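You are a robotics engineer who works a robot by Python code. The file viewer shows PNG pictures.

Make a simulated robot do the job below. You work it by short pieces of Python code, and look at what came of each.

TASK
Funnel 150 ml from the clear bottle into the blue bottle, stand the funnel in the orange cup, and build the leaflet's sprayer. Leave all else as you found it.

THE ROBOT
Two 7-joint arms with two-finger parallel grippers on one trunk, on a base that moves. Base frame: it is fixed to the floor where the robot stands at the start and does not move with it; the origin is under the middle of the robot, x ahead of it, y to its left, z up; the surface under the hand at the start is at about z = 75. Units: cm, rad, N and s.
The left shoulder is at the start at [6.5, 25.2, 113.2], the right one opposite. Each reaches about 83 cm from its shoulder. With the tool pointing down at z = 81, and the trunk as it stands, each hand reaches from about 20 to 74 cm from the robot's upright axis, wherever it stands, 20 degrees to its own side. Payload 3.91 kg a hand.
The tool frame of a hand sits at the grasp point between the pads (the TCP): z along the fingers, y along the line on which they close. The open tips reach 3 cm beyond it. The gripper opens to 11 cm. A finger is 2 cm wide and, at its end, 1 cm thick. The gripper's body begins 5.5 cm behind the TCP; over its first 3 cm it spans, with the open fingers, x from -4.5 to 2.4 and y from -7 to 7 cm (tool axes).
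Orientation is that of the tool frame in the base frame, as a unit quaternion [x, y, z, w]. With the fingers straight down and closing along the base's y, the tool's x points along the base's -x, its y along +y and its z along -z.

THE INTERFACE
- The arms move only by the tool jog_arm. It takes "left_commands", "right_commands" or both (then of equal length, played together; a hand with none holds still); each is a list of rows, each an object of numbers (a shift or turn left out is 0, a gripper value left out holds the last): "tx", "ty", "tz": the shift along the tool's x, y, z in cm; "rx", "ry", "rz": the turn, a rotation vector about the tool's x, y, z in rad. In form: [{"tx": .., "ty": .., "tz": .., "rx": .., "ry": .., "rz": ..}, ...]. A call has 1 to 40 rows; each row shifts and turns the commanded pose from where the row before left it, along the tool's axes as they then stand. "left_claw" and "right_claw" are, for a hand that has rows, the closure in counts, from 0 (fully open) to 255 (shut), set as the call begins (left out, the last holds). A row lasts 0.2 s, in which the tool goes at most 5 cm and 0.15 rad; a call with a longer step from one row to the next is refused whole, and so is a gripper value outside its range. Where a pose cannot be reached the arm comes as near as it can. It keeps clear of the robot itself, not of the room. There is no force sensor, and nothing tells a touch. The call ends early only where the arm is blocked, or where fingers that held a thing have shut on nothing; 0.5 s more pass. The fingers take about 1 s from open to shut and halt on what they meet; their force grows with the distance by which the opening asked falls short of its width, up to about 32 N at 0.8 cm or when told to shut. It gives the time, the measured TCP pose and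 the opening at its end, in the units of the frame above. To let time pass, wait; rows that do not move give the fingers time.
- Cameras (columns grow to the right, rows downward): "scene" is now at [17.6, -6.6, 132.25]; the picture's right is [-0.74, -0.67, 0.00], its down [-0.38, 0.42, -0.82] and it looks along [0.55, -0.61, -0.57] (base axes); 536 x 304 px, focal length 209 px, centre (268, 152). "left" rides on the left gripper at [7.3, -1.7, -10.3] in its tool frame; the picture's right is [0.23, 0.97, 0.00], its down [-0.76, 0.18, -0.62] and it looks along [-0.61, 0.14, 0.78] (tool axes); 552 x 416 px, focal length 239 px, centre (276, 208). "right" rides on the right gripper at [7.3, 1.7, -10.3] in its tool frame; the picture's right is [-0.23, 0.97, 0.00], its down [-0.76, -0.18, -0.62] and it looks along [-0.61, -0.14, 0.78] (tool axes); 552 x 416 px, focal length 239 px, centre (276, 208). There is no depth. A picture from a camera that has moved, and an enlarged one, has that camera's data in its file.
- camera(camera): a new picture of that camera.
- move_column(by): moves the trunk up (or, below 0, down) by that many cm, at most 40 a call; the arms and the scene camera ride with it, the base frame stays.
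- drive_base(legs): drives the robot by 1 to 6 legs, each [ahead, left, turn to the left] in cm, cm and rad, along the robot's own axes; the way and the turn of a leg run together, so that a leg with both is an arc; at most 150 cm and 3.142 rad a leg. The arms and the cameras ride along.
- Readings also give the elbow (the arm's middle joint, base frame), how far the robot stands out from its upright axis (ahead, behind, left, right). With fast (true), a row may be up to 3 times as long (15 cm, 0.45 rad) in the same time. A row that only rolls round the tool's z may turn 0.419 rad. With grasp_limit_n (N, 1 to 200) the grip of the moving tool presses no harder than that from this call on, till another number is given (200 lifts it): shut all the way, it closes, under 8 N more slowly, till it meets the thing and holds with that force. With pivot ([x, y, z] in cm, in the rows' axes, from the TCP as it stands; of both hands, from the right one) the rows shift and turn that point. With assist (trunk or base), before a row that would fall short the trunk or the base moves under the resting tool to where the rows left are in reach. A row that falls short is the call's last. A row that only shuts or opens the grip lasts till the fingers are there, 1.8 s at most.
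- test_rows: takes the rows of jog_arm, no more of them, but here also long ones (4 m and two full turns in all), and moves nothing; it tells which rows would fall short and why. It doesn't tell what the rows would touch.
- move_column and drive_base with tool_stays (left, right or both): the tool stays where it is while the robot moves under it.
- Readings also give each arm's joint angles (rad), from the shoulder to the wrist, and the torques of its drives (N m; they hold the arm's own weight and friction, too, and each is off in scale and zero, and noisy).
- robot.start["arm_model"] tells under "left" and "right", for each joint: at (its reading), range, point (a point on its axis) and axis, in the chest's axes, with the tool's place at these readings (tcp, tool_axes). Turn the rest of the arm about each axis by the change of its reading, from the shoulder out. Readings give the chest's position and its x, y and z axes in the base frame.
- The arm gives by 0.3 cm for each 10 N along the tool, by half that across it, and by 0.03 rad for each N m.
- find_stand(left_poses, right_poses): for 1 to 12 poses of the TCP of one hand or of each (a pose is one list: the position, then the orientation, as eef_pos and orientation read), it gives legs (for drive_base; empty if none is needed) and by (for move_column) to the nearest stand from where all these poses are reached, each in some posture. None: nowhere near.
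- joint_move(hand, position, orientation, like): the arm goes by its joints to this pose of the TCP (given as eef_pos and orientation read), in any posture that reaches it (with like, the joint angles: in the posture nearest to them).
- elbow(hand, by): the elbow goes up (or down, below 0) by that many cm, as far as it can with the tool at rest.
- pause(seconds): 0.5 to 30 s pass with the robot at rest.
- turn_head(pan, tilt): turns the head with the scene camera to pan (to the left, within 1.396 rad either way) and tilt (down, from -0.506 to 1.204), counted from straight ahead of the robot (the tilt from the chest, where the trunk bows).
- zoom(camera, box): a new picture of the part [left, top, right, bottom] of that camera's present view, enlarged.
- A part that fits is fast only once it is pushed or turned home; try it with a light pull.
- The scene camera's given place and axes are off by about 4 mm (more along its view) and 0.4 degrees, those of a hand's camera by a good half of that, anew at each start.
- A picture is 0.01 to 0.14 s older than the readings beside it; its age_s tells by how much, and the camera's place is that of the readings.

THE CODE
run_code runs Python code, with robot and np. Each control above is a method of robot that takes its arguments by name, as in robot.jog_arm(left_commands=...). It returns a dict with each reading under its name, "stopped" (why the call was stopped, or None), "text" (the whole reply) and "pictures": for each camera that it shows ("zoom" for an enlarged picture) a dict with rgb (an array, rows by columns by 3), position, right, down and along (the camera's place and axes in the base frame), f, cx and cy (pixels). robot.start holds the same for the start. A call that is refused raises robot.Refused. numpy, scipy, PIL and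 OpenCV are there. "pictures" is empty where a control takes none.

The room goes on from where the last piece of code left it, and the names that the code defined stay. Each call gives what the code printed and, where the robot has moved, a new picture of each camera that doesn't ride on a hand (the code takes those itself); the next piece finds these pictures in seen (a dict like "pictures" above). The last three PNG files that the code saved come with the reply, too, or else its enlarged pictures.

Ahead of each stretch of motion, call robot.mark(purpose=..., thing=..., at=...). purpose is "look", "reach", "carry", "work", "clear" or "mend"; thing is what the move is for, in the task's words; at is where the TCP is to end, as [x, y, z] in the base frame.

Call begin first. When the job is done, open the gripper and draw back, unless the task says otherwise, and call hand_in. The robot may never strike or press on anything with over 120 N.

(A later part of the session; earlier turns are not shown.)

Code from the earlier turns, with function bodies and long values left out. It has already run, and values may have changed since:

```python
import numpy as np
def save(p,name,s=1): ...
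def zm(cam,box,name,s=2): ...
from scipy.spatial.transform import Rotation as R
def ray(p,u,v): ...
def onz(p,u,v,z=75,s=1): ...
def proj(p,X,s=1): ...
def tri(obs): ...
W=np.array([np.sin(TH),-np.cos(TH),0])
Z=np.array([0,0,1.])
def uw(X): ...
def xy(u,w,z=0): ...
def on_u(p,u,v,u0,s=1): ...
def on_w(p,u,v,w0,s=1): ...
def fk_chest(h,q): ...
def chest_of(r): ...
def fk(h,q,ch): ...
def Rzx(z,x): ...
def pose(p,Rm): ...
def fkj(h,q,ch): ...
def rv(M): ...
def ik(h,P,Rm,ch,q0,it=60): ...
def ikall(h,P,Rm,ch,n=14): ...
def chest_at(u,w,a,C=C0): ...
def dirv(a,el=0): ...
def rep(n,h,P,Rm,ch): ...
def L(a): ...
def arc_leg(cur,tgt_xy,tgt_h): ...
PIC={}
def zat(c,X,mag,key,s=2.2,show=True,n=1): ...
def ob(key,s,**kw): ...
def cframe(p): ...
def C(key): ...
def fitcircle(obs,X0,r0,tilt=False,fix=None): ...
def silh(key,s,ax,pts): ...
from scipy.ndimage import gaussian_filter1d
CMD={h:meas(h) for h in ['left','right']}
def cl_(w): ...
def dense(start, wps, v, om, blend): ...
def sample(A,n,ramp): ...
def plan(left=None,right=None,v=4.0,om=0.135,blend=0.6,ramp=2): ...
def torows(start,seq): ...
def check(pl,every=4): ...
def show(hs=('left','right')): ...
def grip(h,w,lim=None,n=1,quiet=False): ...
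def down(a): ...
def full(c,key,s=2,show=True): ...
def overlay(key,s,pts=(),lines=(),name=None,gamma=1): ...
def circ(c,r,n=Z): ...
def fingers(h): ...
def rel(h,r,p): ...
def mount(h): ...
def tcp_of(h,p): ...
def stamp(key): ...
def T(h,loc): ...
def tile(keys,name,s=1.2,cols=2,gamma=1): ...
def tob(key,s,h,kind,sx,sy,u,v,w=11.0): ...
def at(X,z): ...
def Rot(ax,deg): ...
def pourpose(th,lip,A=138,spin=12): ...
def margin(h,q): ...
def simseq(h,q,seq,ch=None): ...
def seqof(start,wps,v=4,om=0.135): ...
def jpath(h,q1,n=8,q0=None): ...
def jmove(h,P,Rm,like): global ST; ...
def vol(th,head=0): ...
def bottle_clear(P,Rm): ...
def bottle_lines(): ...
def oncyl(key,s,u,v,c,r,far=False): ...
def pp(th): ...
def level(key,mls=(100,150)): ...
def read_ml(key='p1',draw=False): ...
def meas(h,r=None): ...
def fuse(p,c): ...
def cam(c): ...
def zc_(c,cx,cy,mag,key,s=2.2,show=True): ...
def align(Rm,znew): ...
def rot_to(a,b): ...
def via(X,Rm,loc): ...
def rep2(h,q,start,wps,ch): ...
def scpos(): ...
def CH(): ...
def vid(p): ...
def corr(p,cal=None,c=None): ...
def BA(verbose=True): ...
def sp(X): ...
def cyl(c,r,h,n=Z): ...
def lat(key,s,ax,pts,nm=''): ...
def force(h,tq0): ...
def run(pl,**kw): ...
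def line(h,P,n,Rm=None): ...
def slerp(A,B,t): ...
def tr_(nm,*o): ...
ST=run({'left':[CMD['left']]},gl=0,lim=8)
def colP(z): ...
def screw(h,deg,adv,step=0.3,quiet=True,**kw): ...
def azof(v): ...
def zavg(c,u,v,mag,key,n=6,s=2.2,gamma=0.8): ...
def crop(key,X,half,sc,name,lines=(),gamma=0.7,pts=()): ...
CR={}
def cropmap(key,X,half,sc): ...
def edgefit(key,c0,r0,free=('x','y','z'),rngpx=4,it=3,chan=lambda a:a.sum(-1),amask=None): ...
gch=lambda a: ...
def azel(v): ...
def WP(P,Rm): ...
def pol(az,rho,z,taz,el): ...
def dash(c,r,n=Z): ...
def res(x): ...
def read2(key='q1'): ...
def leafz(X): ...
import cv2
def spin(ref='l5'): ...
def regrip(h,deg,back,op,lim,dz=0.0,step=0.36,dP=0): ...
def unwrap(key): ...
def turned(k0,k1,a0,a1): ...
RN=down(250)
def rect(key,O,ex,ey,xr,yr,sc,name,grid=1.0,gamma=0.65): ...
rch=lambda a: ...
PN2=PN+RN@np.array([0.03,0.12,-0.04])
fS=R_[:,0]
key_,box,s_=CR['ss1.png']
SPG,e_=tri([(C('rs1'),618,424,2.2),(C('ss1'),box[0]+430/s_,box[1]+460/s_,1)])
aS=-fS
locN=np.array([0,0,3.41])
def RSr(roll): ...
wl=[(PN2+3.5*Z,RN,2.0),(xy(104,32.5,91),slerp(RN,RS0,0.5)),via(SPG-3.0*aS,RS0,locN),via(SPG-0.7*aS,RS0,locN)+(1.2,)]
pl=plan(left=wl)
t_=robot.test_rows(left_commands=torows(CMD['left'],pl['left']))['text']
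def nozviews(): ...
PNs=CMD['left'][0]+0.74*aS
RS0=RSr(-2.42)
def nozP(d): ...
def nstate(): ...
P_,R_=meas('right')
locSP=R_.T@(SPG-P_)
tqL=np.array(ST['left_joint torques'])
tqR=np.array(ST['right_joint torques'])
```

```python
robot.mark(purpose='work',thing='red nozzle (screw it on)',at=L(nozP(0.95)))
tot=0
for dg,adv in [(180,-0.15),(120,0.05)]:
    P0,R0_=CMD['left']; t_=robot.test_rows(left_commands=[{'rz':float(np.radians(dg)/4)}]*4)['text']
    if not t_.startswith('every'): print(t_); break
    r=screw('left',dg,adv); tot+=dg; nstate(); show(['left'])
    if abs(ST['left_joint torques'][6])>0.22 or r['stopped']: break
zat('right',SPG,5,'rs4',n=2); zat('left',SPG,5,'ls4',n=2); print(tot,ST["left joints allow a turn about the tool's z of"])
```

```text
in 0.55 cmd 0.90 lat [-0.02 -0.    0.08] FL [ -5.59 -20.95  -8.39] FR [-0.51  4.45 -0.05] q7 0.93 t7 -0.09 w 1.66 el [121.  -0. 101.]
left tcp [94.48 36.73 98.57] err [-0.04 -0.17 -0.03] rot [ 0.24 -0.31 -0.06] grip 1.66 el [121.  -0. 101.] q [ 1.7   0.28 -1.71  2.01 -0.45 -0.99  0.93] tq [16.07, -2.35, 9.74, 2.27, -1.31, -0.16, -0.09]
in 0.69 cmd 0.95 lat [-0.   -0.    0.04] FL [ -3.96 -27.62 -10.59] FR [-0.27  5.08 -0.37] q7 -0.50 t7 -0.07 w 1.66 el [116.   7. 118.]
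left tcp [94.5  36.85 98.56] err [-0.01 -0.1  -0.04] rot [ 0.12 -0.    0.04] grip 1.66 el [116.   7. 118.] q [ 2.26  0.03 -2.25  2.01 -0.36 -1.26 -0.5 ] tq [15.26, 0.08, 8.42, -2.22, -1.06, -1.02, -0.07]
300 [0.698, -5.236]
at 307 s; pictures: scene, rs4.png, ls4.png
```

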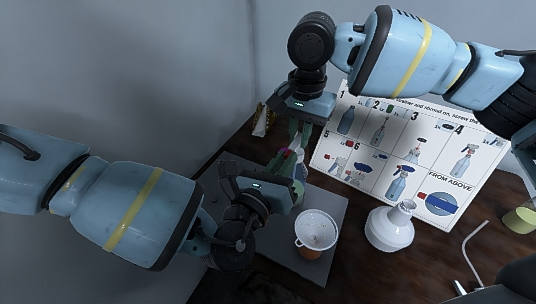

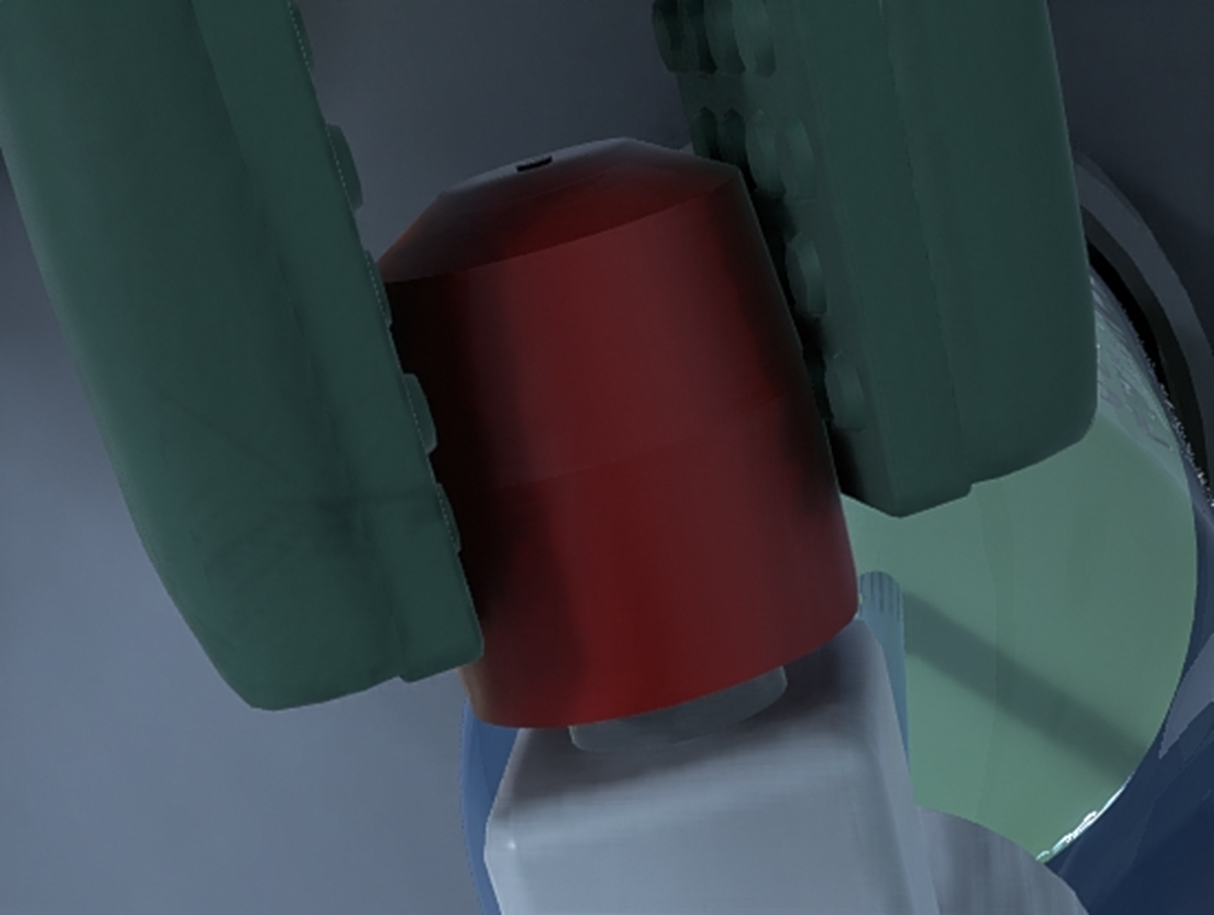

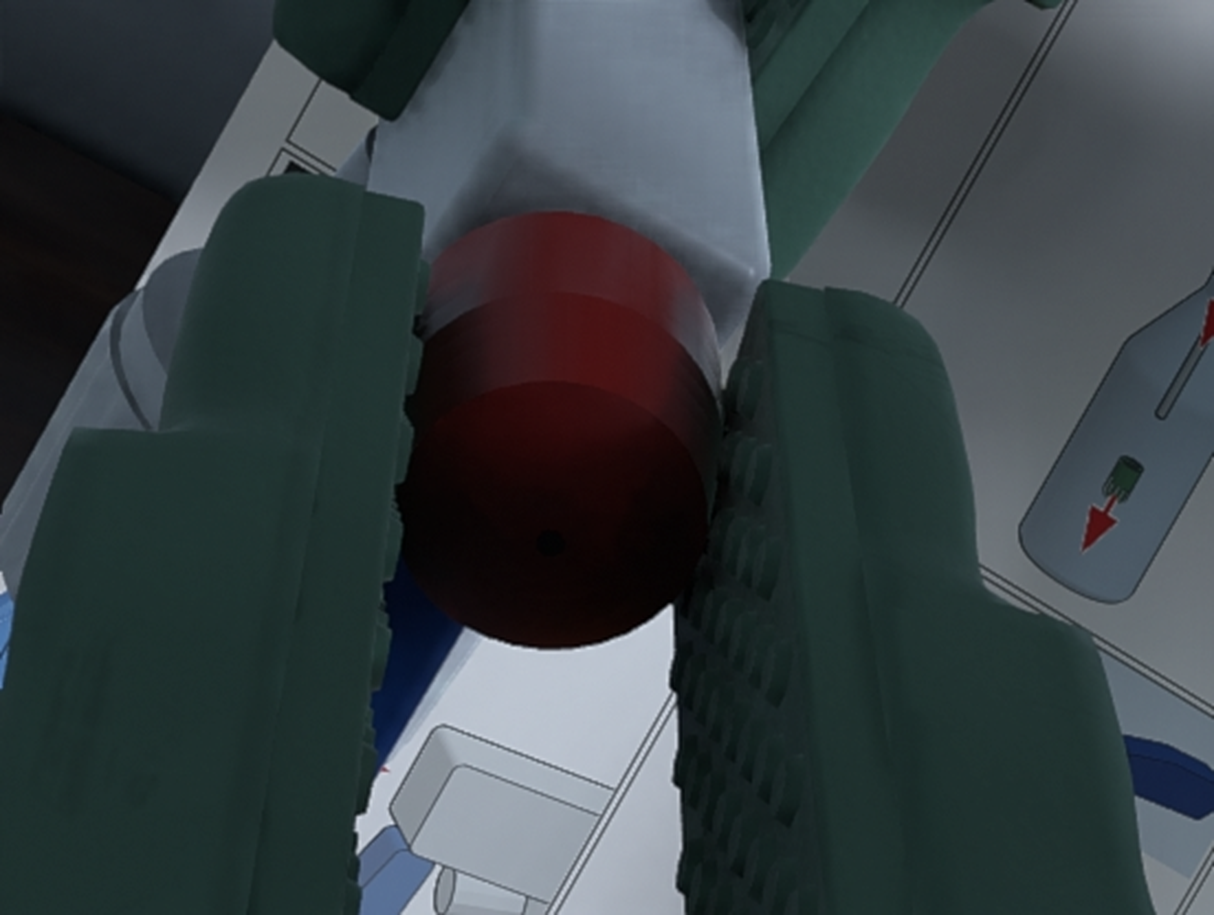

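```python
r=run({'left':[(nozP(0.68),CMD['left'][1])]},quiet=True); nstate()
r=regrip('left',-280,0,2.9,22,step=0.33); nstate(); show(['left'])
zat('right',SPG,5,'rs5',n=2); zat('left',SPG,5,'ls5',n=2); print(ST["left joints allow a turn about the tool's z of"])
```

```text
in 0.64 cmd 0.68 lat [-0.07 -0.   -0.07] FL [ -5.76 -18.54 -13.62] FR [0.59 2.1  0.15] q7 -0.51 t7 -0.13 w 1.66 el [117.   7. 119.]
in 0.68 cmd 0.68 lat [-0.1  -0.   -0.06] FL [-0.16 -2.81 -0.91] FR [0.69 0.97 0.05] q7 2.22 t7 0.00 w 1.67 el [99. -8. 82.]
left tcp [94.48 36.69 98.54] err [-0.05  0.   -0.05] rot [-0.05 -0.22 -0.14] grip 1.67 el [99. -8. 82.] q [ 0.74 -0.07 -0.79  2.01 -0.   -0.66  2.22] tq [9.66, -8.75, 2.01, 7.65, -0.37, 1.0, 0.0]
[5.585, -0.349]
at 313 s; pictures: scene, rs5.png, ls5.png
```

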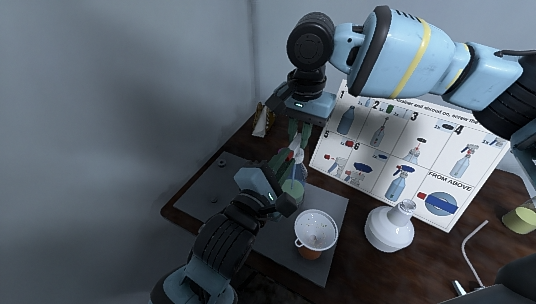

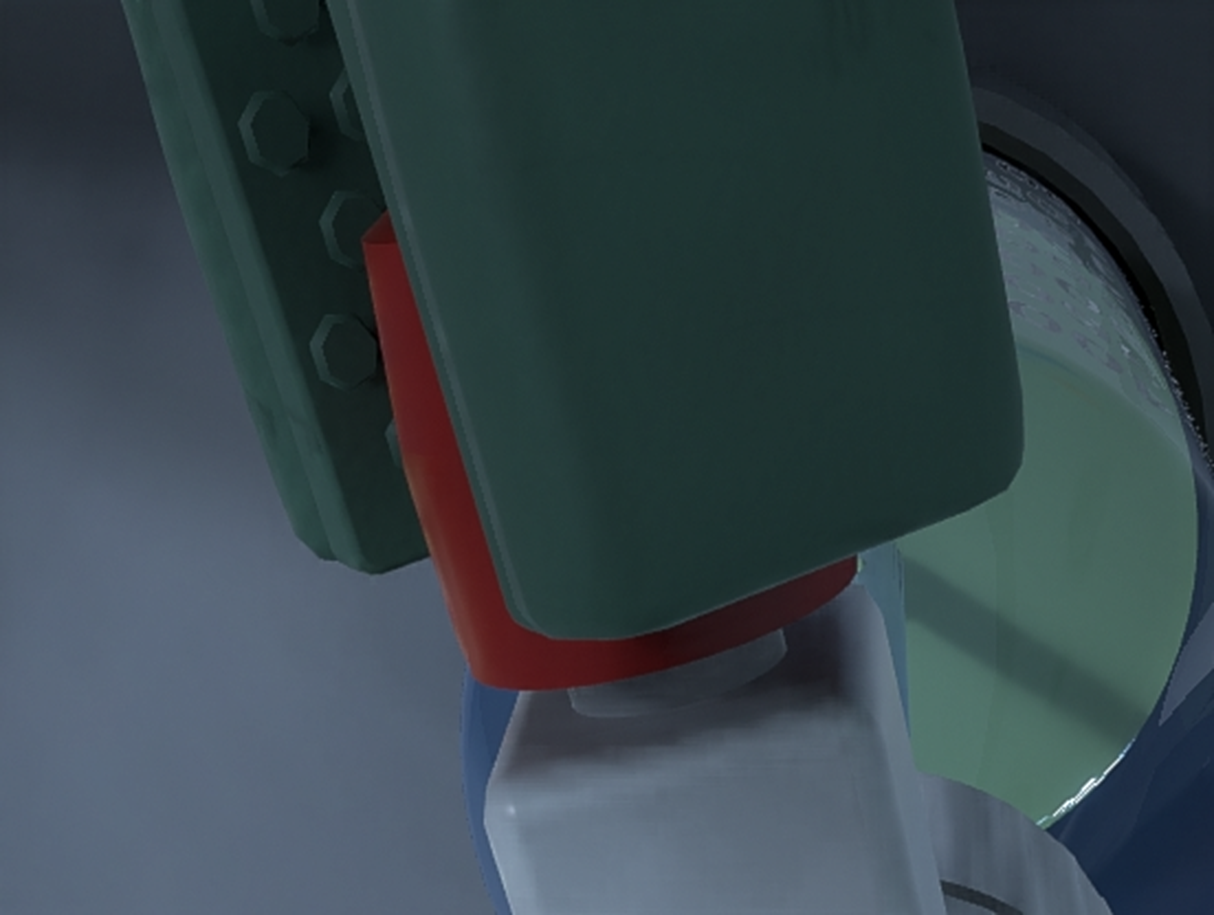

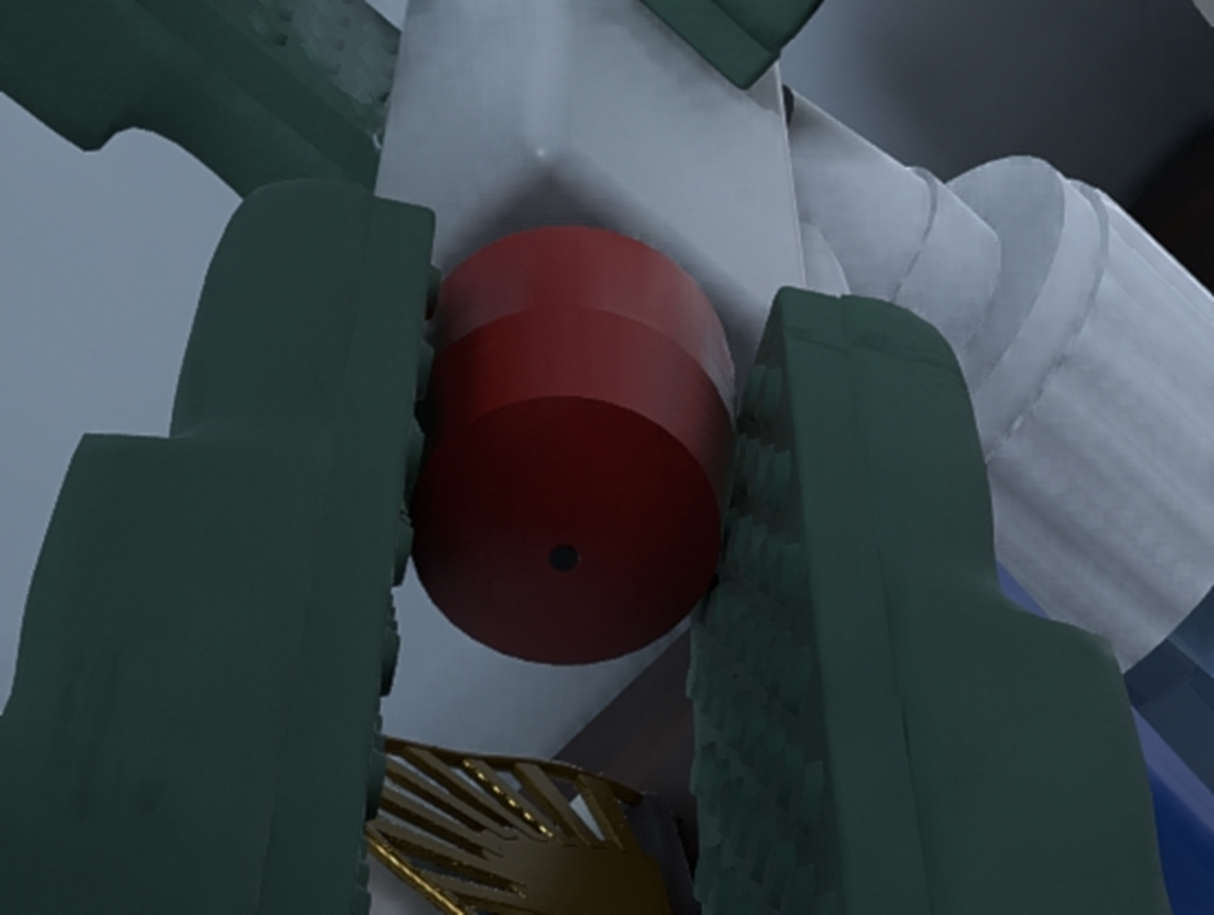

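```python
for dg,adv in [(130,0.16),(60,0.04),(60,0.04),(55,0.04)]:
    r=screw('left',dg,adv); tot+=dg; nstate(); show(['left'])
    if abs(ST['left_joint torques'][6])>0.22 or r['stopped']: break
zat('right',SPG,5,'rs6',n=2); zat('scene',SPG,5,'ss6',2.5,n=2); print(tot,ST["left joints allow a turn about the tool's z of"])
```

```text
in 0.77 cmd 0.84 lat [ 0.02  0.   -0.01] FL [ -7.36 -14.57  -9.31] FR [ 0.44  2.05 -0.12] q7 1.13 t7 -0.04 w 1.67 el [118.  -3.  94.]
left tcp [94.57 36.81 98.57] err [ 0.05 -0.03 -0.03] rot [ 0.08  0.17 -0.23] grip 1.67 el [118.  -3.  94.] q [ 1.42  0.28 -1.44  2.   -0.42 -0.86  1.13] tq [16.03, -4.77, 9.89, 4.83, -1.57, -0.04, -0.04]
in 0.81 cmd 0.88 lat [-0.01 -0.   -0.07] FL [ -5.44 -19.47 -10.12] FR [0.15 1.7  0.04] q7 0.49 t7 -0.03 w 1.67 el [121.   1. 104.]
left tcp [94.53 36.84 98.55] err [ 0.01 -0.04 -0.04] rot [ 0.18  0.28 -0.12] grip 1.67 el [121.   1. 104.] q [ 1.78  0.26 -1.79  2.01 -0.45 -1.02  0.49] tq [16.22, -3.14, 10.08, 2.45, -1.52, -0.41, -0.03]
in 0.81 cmd 0.92 lat [ 0.01  0.   -0.04] FL [ -4.5  -22.73 -11.89] FR [ 0.49  2.04 -0.09] q7 -0.19 t7 -0.10 w 1.67 el [119.   5. 113.]
left tcp [94.57 36.86 98.6 ] err [ 0.05 -0.06  0.01] rot [ 0.21  0.35 -0.02] grip 1.67 el [119.   5. 113.] q [ 2.1   0.14 -2.1   2.01 -0.41 -1.18 -0.19] tq [16.94, -1.2, 9.69, 0.0, -1.46, -0.95, -0.1]
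in 0.89 cmd 0.96 lat [-0.04 -0.   -0.03] FL [ -5.14 -23.65 -15.43] FR [1.38 1.7  0.86] q7 -0.92 t7 -0.05 w 1.67 el [116.   7. 119.]
left tcp [94.45 36.85 98.46] err [-0.06 -0.11 -0.13] rot [ 0.42 -0.13 -0.19] grip 1.67 el [116.   7. 119.] q [ 2.24  0.02 -2.27  1.99 -0.38 -1.25 -0.92] tq [17.29, 0.81, 9.23, -2.16, -1.7, -1.84, -0.05]
605 [0.698, -5.236]
at 319 s; pictures: scene, rs6.png, ss6.png
```

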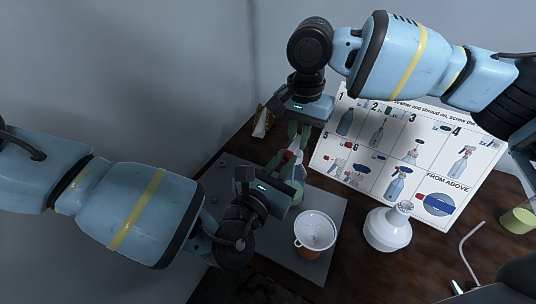

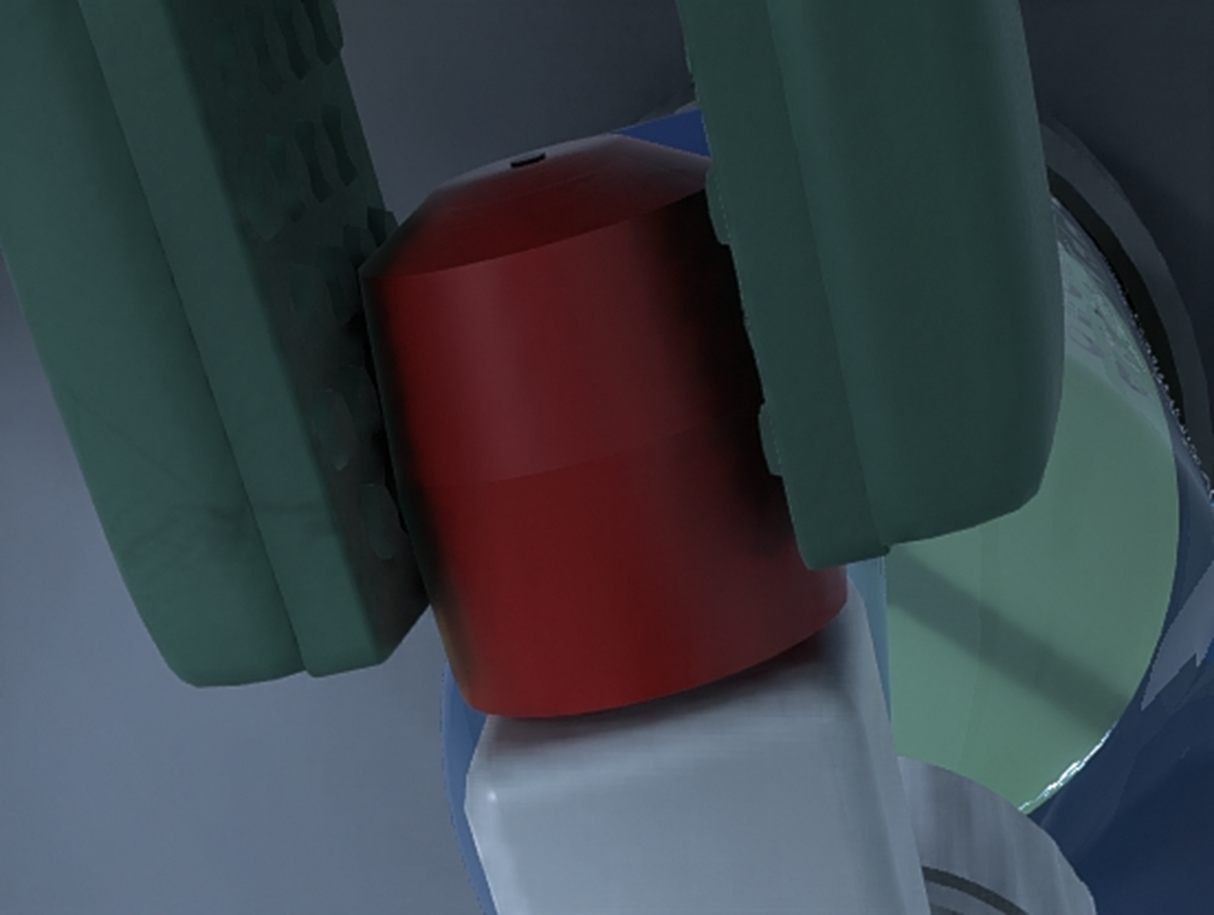

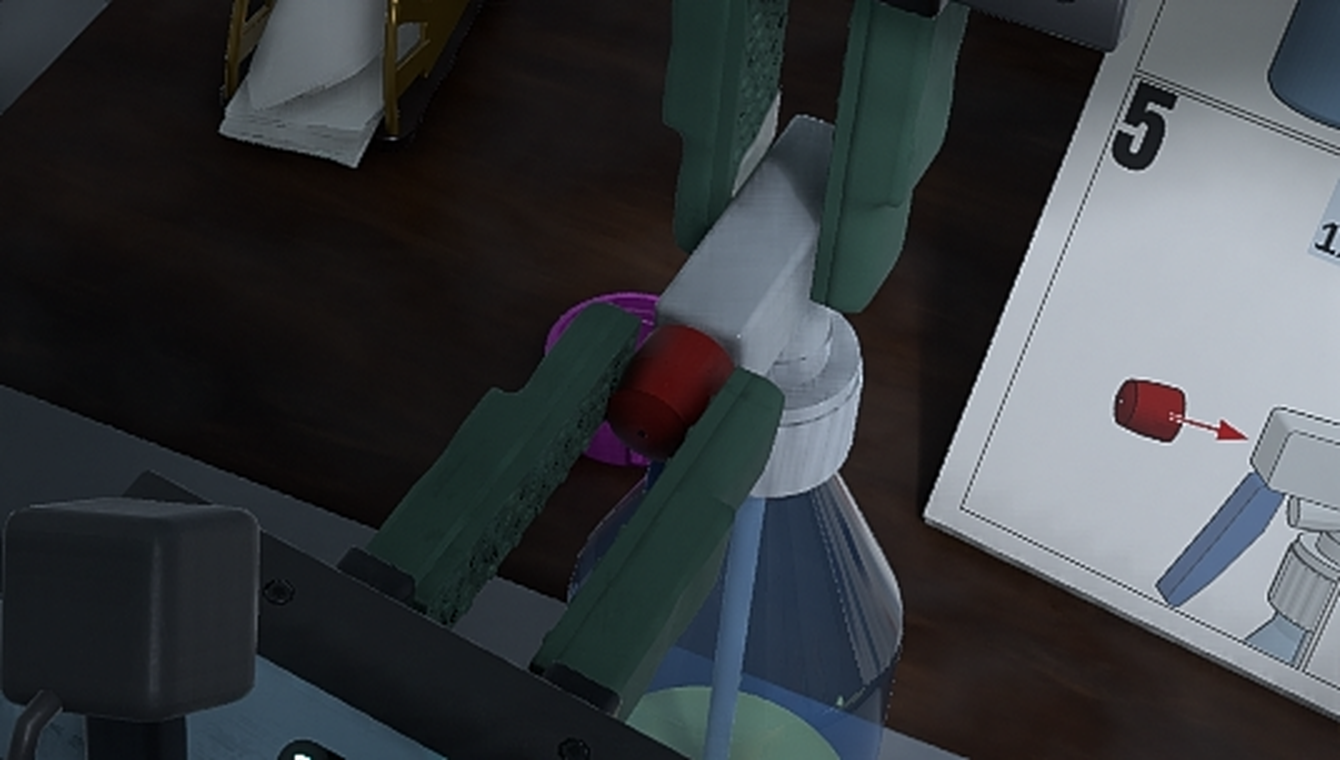

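```python
print(uw(np.array(ST['chest position'])),ST['head pan, tilt'])
UVN=proj(cam('right'),SPG+0.9*aS)
def gap(key='gp'):
    p=zc_('right',UVN[0],UVN[1],6,key,show=False); a=p['rgb'].astype(float); rg=(a[...,0]-a[...,1])/(a.sum(-1)+15)
    ys=[150+np.argmin(gaussian_filter1d(np.interp(np.arange(150,300,0.1),np.arange(416),rg[:,x-2:x+3].mean(1)),15,order=1))*0.1 for x in range(215,290,8)]
    g=cv2.GaussianBlur(a.mean(-1).astype('float32'),(0,0),1.0); g=cv2.Laplacian(np.log(g+10),cv2.CV_32F)
    return round(float(np.mean(ys)),2)
print('edge',gap(),gap()); save(PIC['gp'],'gp0.png',2)
r=regrip('left',-210,0,2.9,28,dz=-0.08,step=0.33); nstate(); print('edge',gap())
for dg,adv in [(100,0.12),(45,0.03),(45,0.02)]:
    r=screw('left',dg,adv,step=0.25); tot+=dg; nstate(); show(['left']); print('edge',gap())
    if abs(ST['left_joint torques'][6])>0.2 or r['stopped']: break
save(PIC['gp'],'gp1.png',2); zat('scene',SPG,5,'ss6',2.5,n=2); print(tot,ST["left joints allow a turn about the tool's z of"])
```

```text
[ 75.35  -3.52 114.73] [-0.25, 0.78]
edge 227.58 227.6
in 0.97 cmd 0.88 lat [-0.03 -0.    0.03] FL [-5.57 -5.09 -3.08] FR [-0.18  0.5   0.26] q7 1.30 t7 0.06 w 1.67 el [112.  -6.  87.]
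edge 226.48
in 1.00 cmd 1.00 lat [-0.    0.   -0.06] FL [ -8.55 -17.86  -7.84] FR [0.34 1.03 0.12] q7 0.31 t7 -0.08 w 1.67 el [120.  -1. 102.]
left tcp [94.41 36.91 98.36] err [-0.1  -0.09 -0.24] rot [ 0.27  0.05 -0.28] grip 1.67 el [120.  -1. 102.] q [ 1.66  0.28 -1.7   1.98 -0.47 -0.96  0.31] tq [15.6, -2.22, 9.4, 2.0, -1.28, -0.8, -0.08]
edge 236.3
in 1.07 cmd 1.03 lat [0.12 0.01 0.1 ] FL [ -4.57 -18.6   -8.5 ] FR [-1.12  1.33 -0.07] q7 -0.21 t7 -0.14 w 1.67 el [120.   3. 108.]
left tcp [94.49 36.96 98.47] err [-0.03 -0.07 -0.13] rot [ 0.1  -0.26 -0.14] grip 1.67 el [120.   3. 108.] q [ 1.9   0.22 -1.93  1.98 -0.46 -1.08 -0.21] tq [15.79, -2.71, 8.86, 2.24, -1.17, -0.4, -0.14]
edge 239.76
in 1.11 cmd 1.05 lat [-0.02 -0.    0.13] FL [ -6.45 -21.71  -9.68] FR [ 0.91  1.43 -0.24] q7 -0.70 t7 -0.19 w 1.69 el [118.   5. 115.]
left tcp [94.34 37.01 98.49] err [-0.17 -0.04 -0.1 ] rot [-0.   -0.52 -0.06] grip 1.69 el [118.   5. 115.] q [ 2.13  0.09 -2.16  1.98 -0.41 -1.21 -0.7 ] tq [15.75, 0.21, 8.4, -0.42, -0.8, -1.13, -0.19]
edge 236.44
795 [1.047, -5.061]
at 328 s; pictures: scene, gp0.png, gp1.png, ss6.png
```

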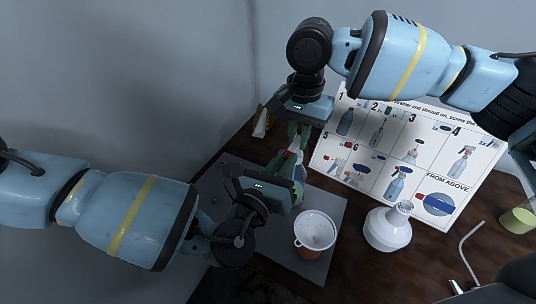

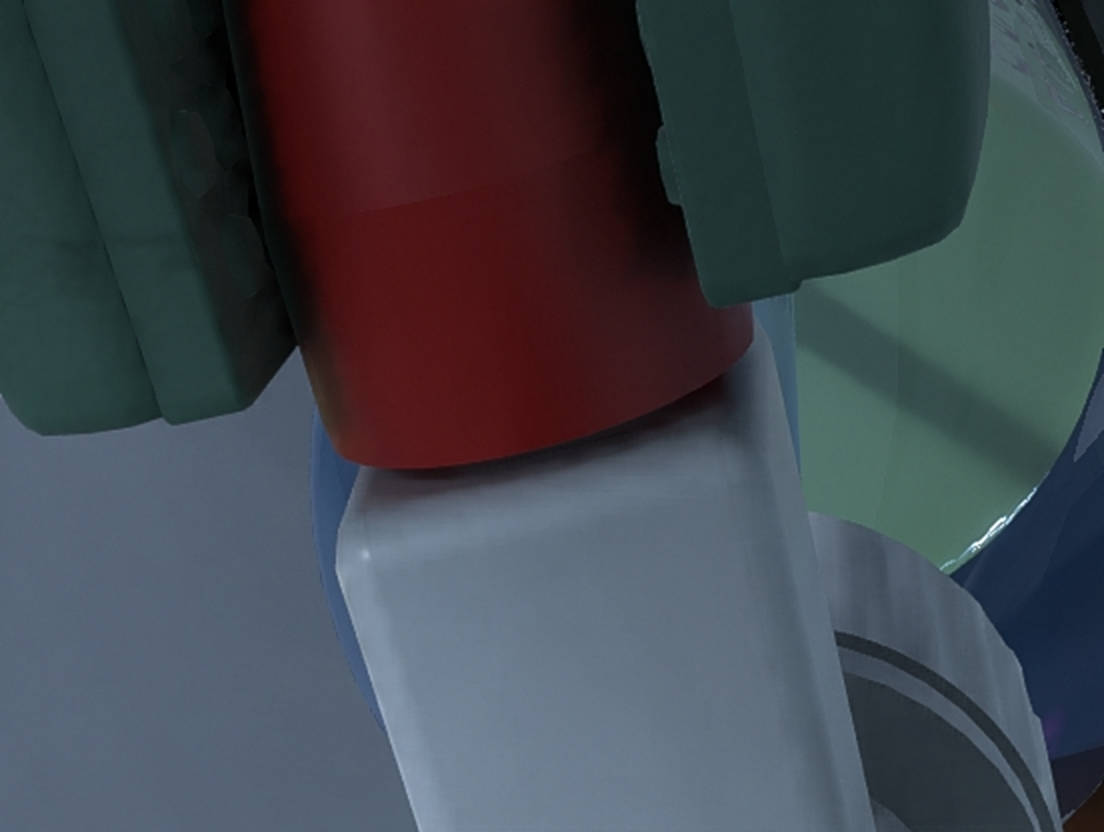

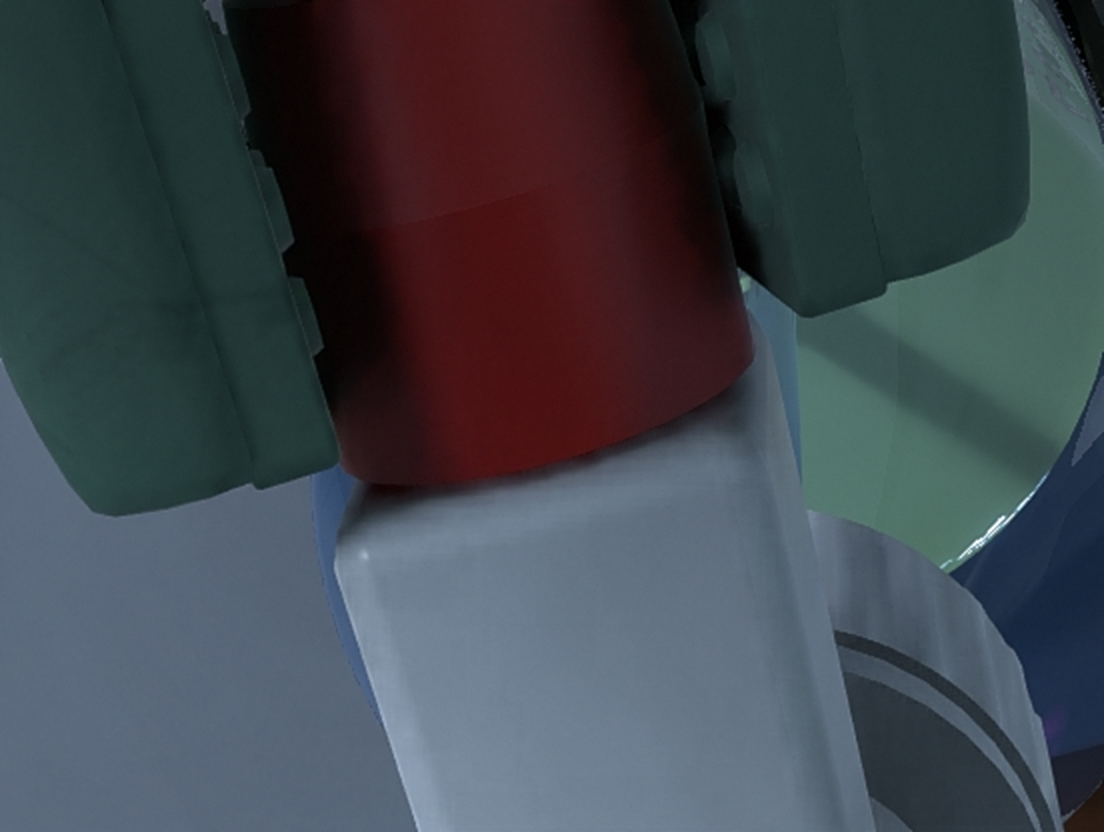

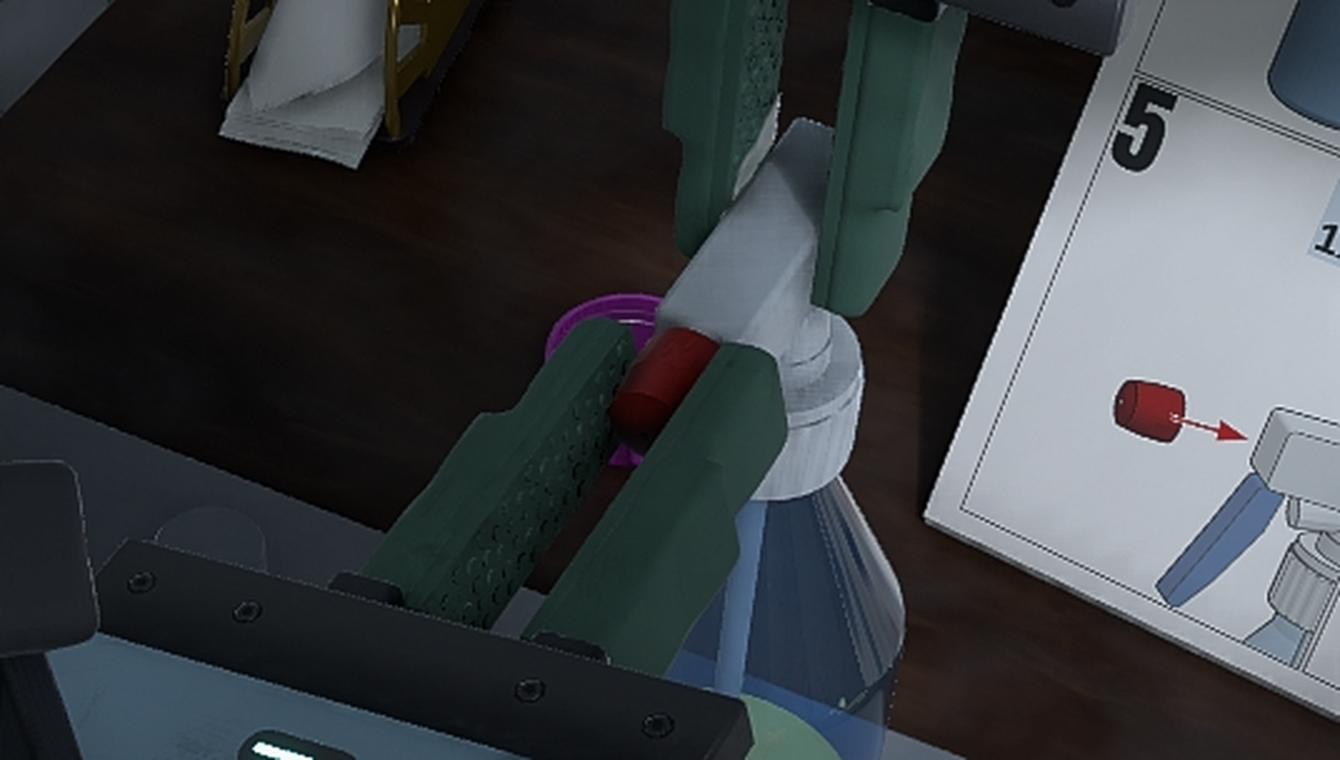

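```python
r=screw('left',35,0.0,step=0.12,gl=0,lim=200); nstate(); show(['left']); print('edge',gap()); save(PIC['gp'],'gp2.png',2)
r=run({'left':line('left',CMD['left'][0]-0.4*aS,2)},quiet=True); nstate(); print('edge',gap()); save(PIC['gp'],'gp3.png',2)
```

```text
in 1.09 cmd 1.05 lat [-0.06 -0.    0.07] FL [ -5.82 -22.69 -10.31] FR [ 0.08  1.71 -0.51] q7 -1.19 t7 -0.26 w 1.72 el [116.   7. 118.]
left tcp [94.42 37.04 98.53] err [-0.09 -0.01 -0.06] rot [ 0.12 -0.63 -0.2 ] grip 1.72 el [116.   7. 118.] q [ 2.23  0.03 -2.25  1.98 -0.38 -1.25 -1.19] tq [15.58, 1.5, 7.84, -1.14, -0.81, -1.16, -0.26]
edge 236.51
in 1.11 cmd 0.65 lat [-0.1  -0.01 -0.01] FL [ -5.35 -17.74 -11.77] FR [ 0.64 -1.78 -0.08] q7 -1.20 t7 -0.19 w 1.67 el [117.   7. 118.]
edge 235.97
at 331 s; pictures: scene, gp2.png, gp3.png
```

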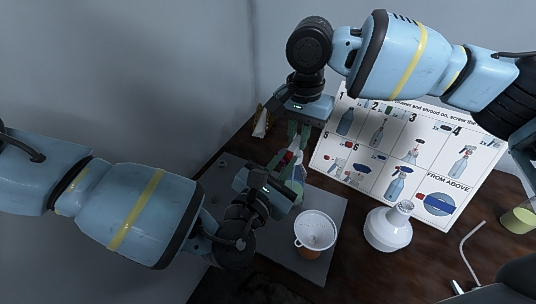

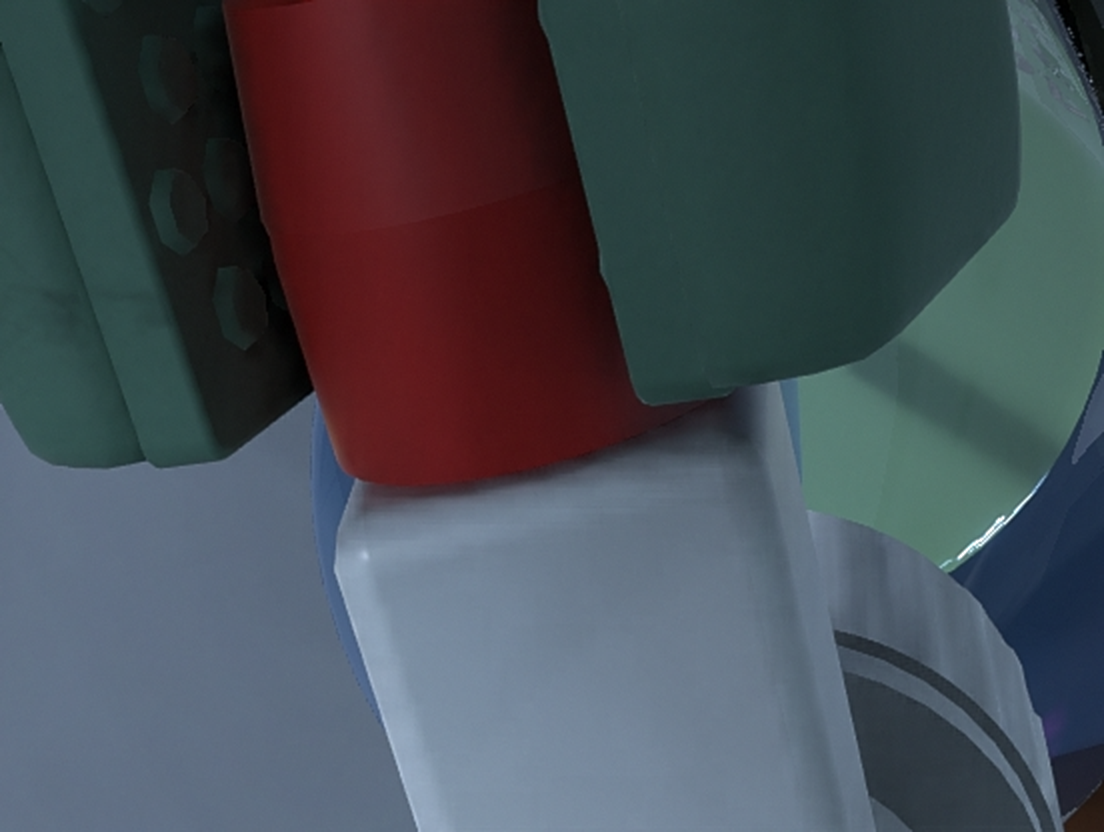

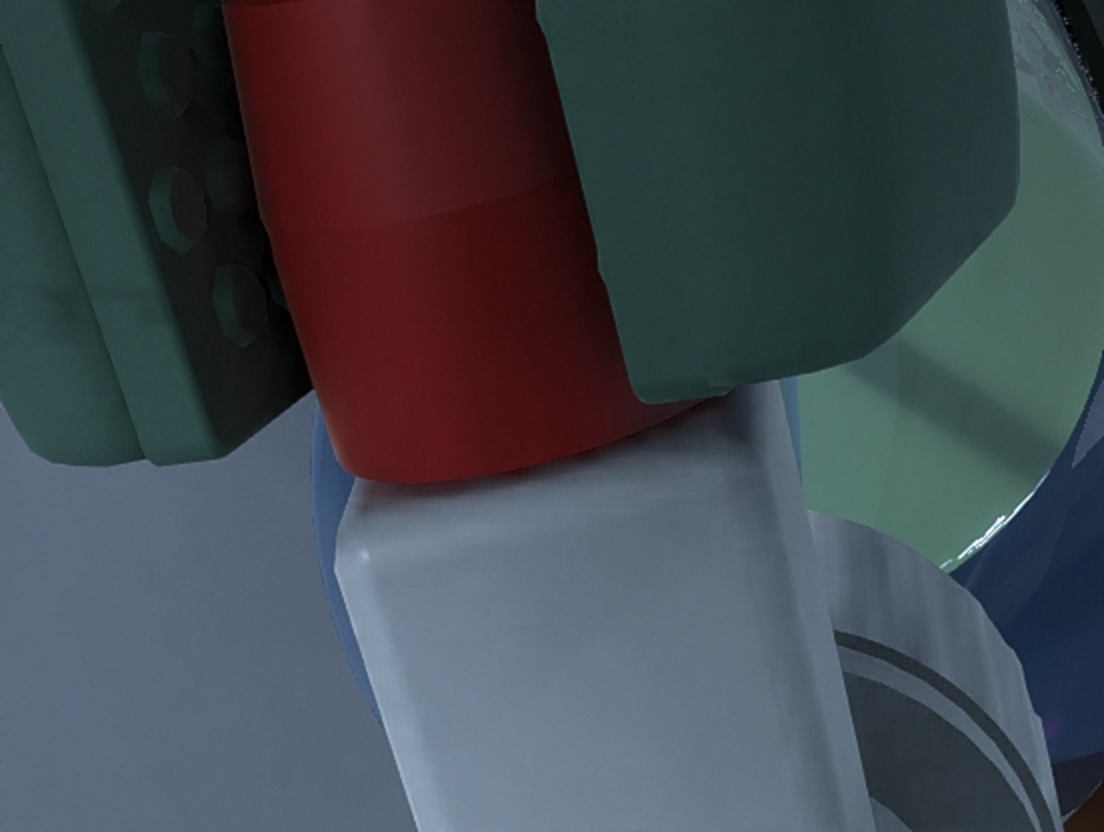

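```python
A_=xy(52,54,75.3); B_=xy(92,58.5,75.3); ex=(A_-B_)/np.linalg.norm(A_-B_); nb=np.cross(Z,ex); nb*=np.sign(nb@W); ey=nb*13.5+Z*24.2; ey/=np.linalg.norm(ey)
rect('lfA',B_,ex,ey,(28,41),(1,11),100,'lfA.png',gamma=0.9)
rect('lfB',B_,ex,ey,(20,30),(6,14),120,'lfB.png',gamma=0.9)
rect('lfC',B_,ex,ey,(9,21),(0,10),100,'lfC.png',gamma=0.7)
```

```text
at 331 s; pictures: lfA.png, lfB.png, lfC.png
```

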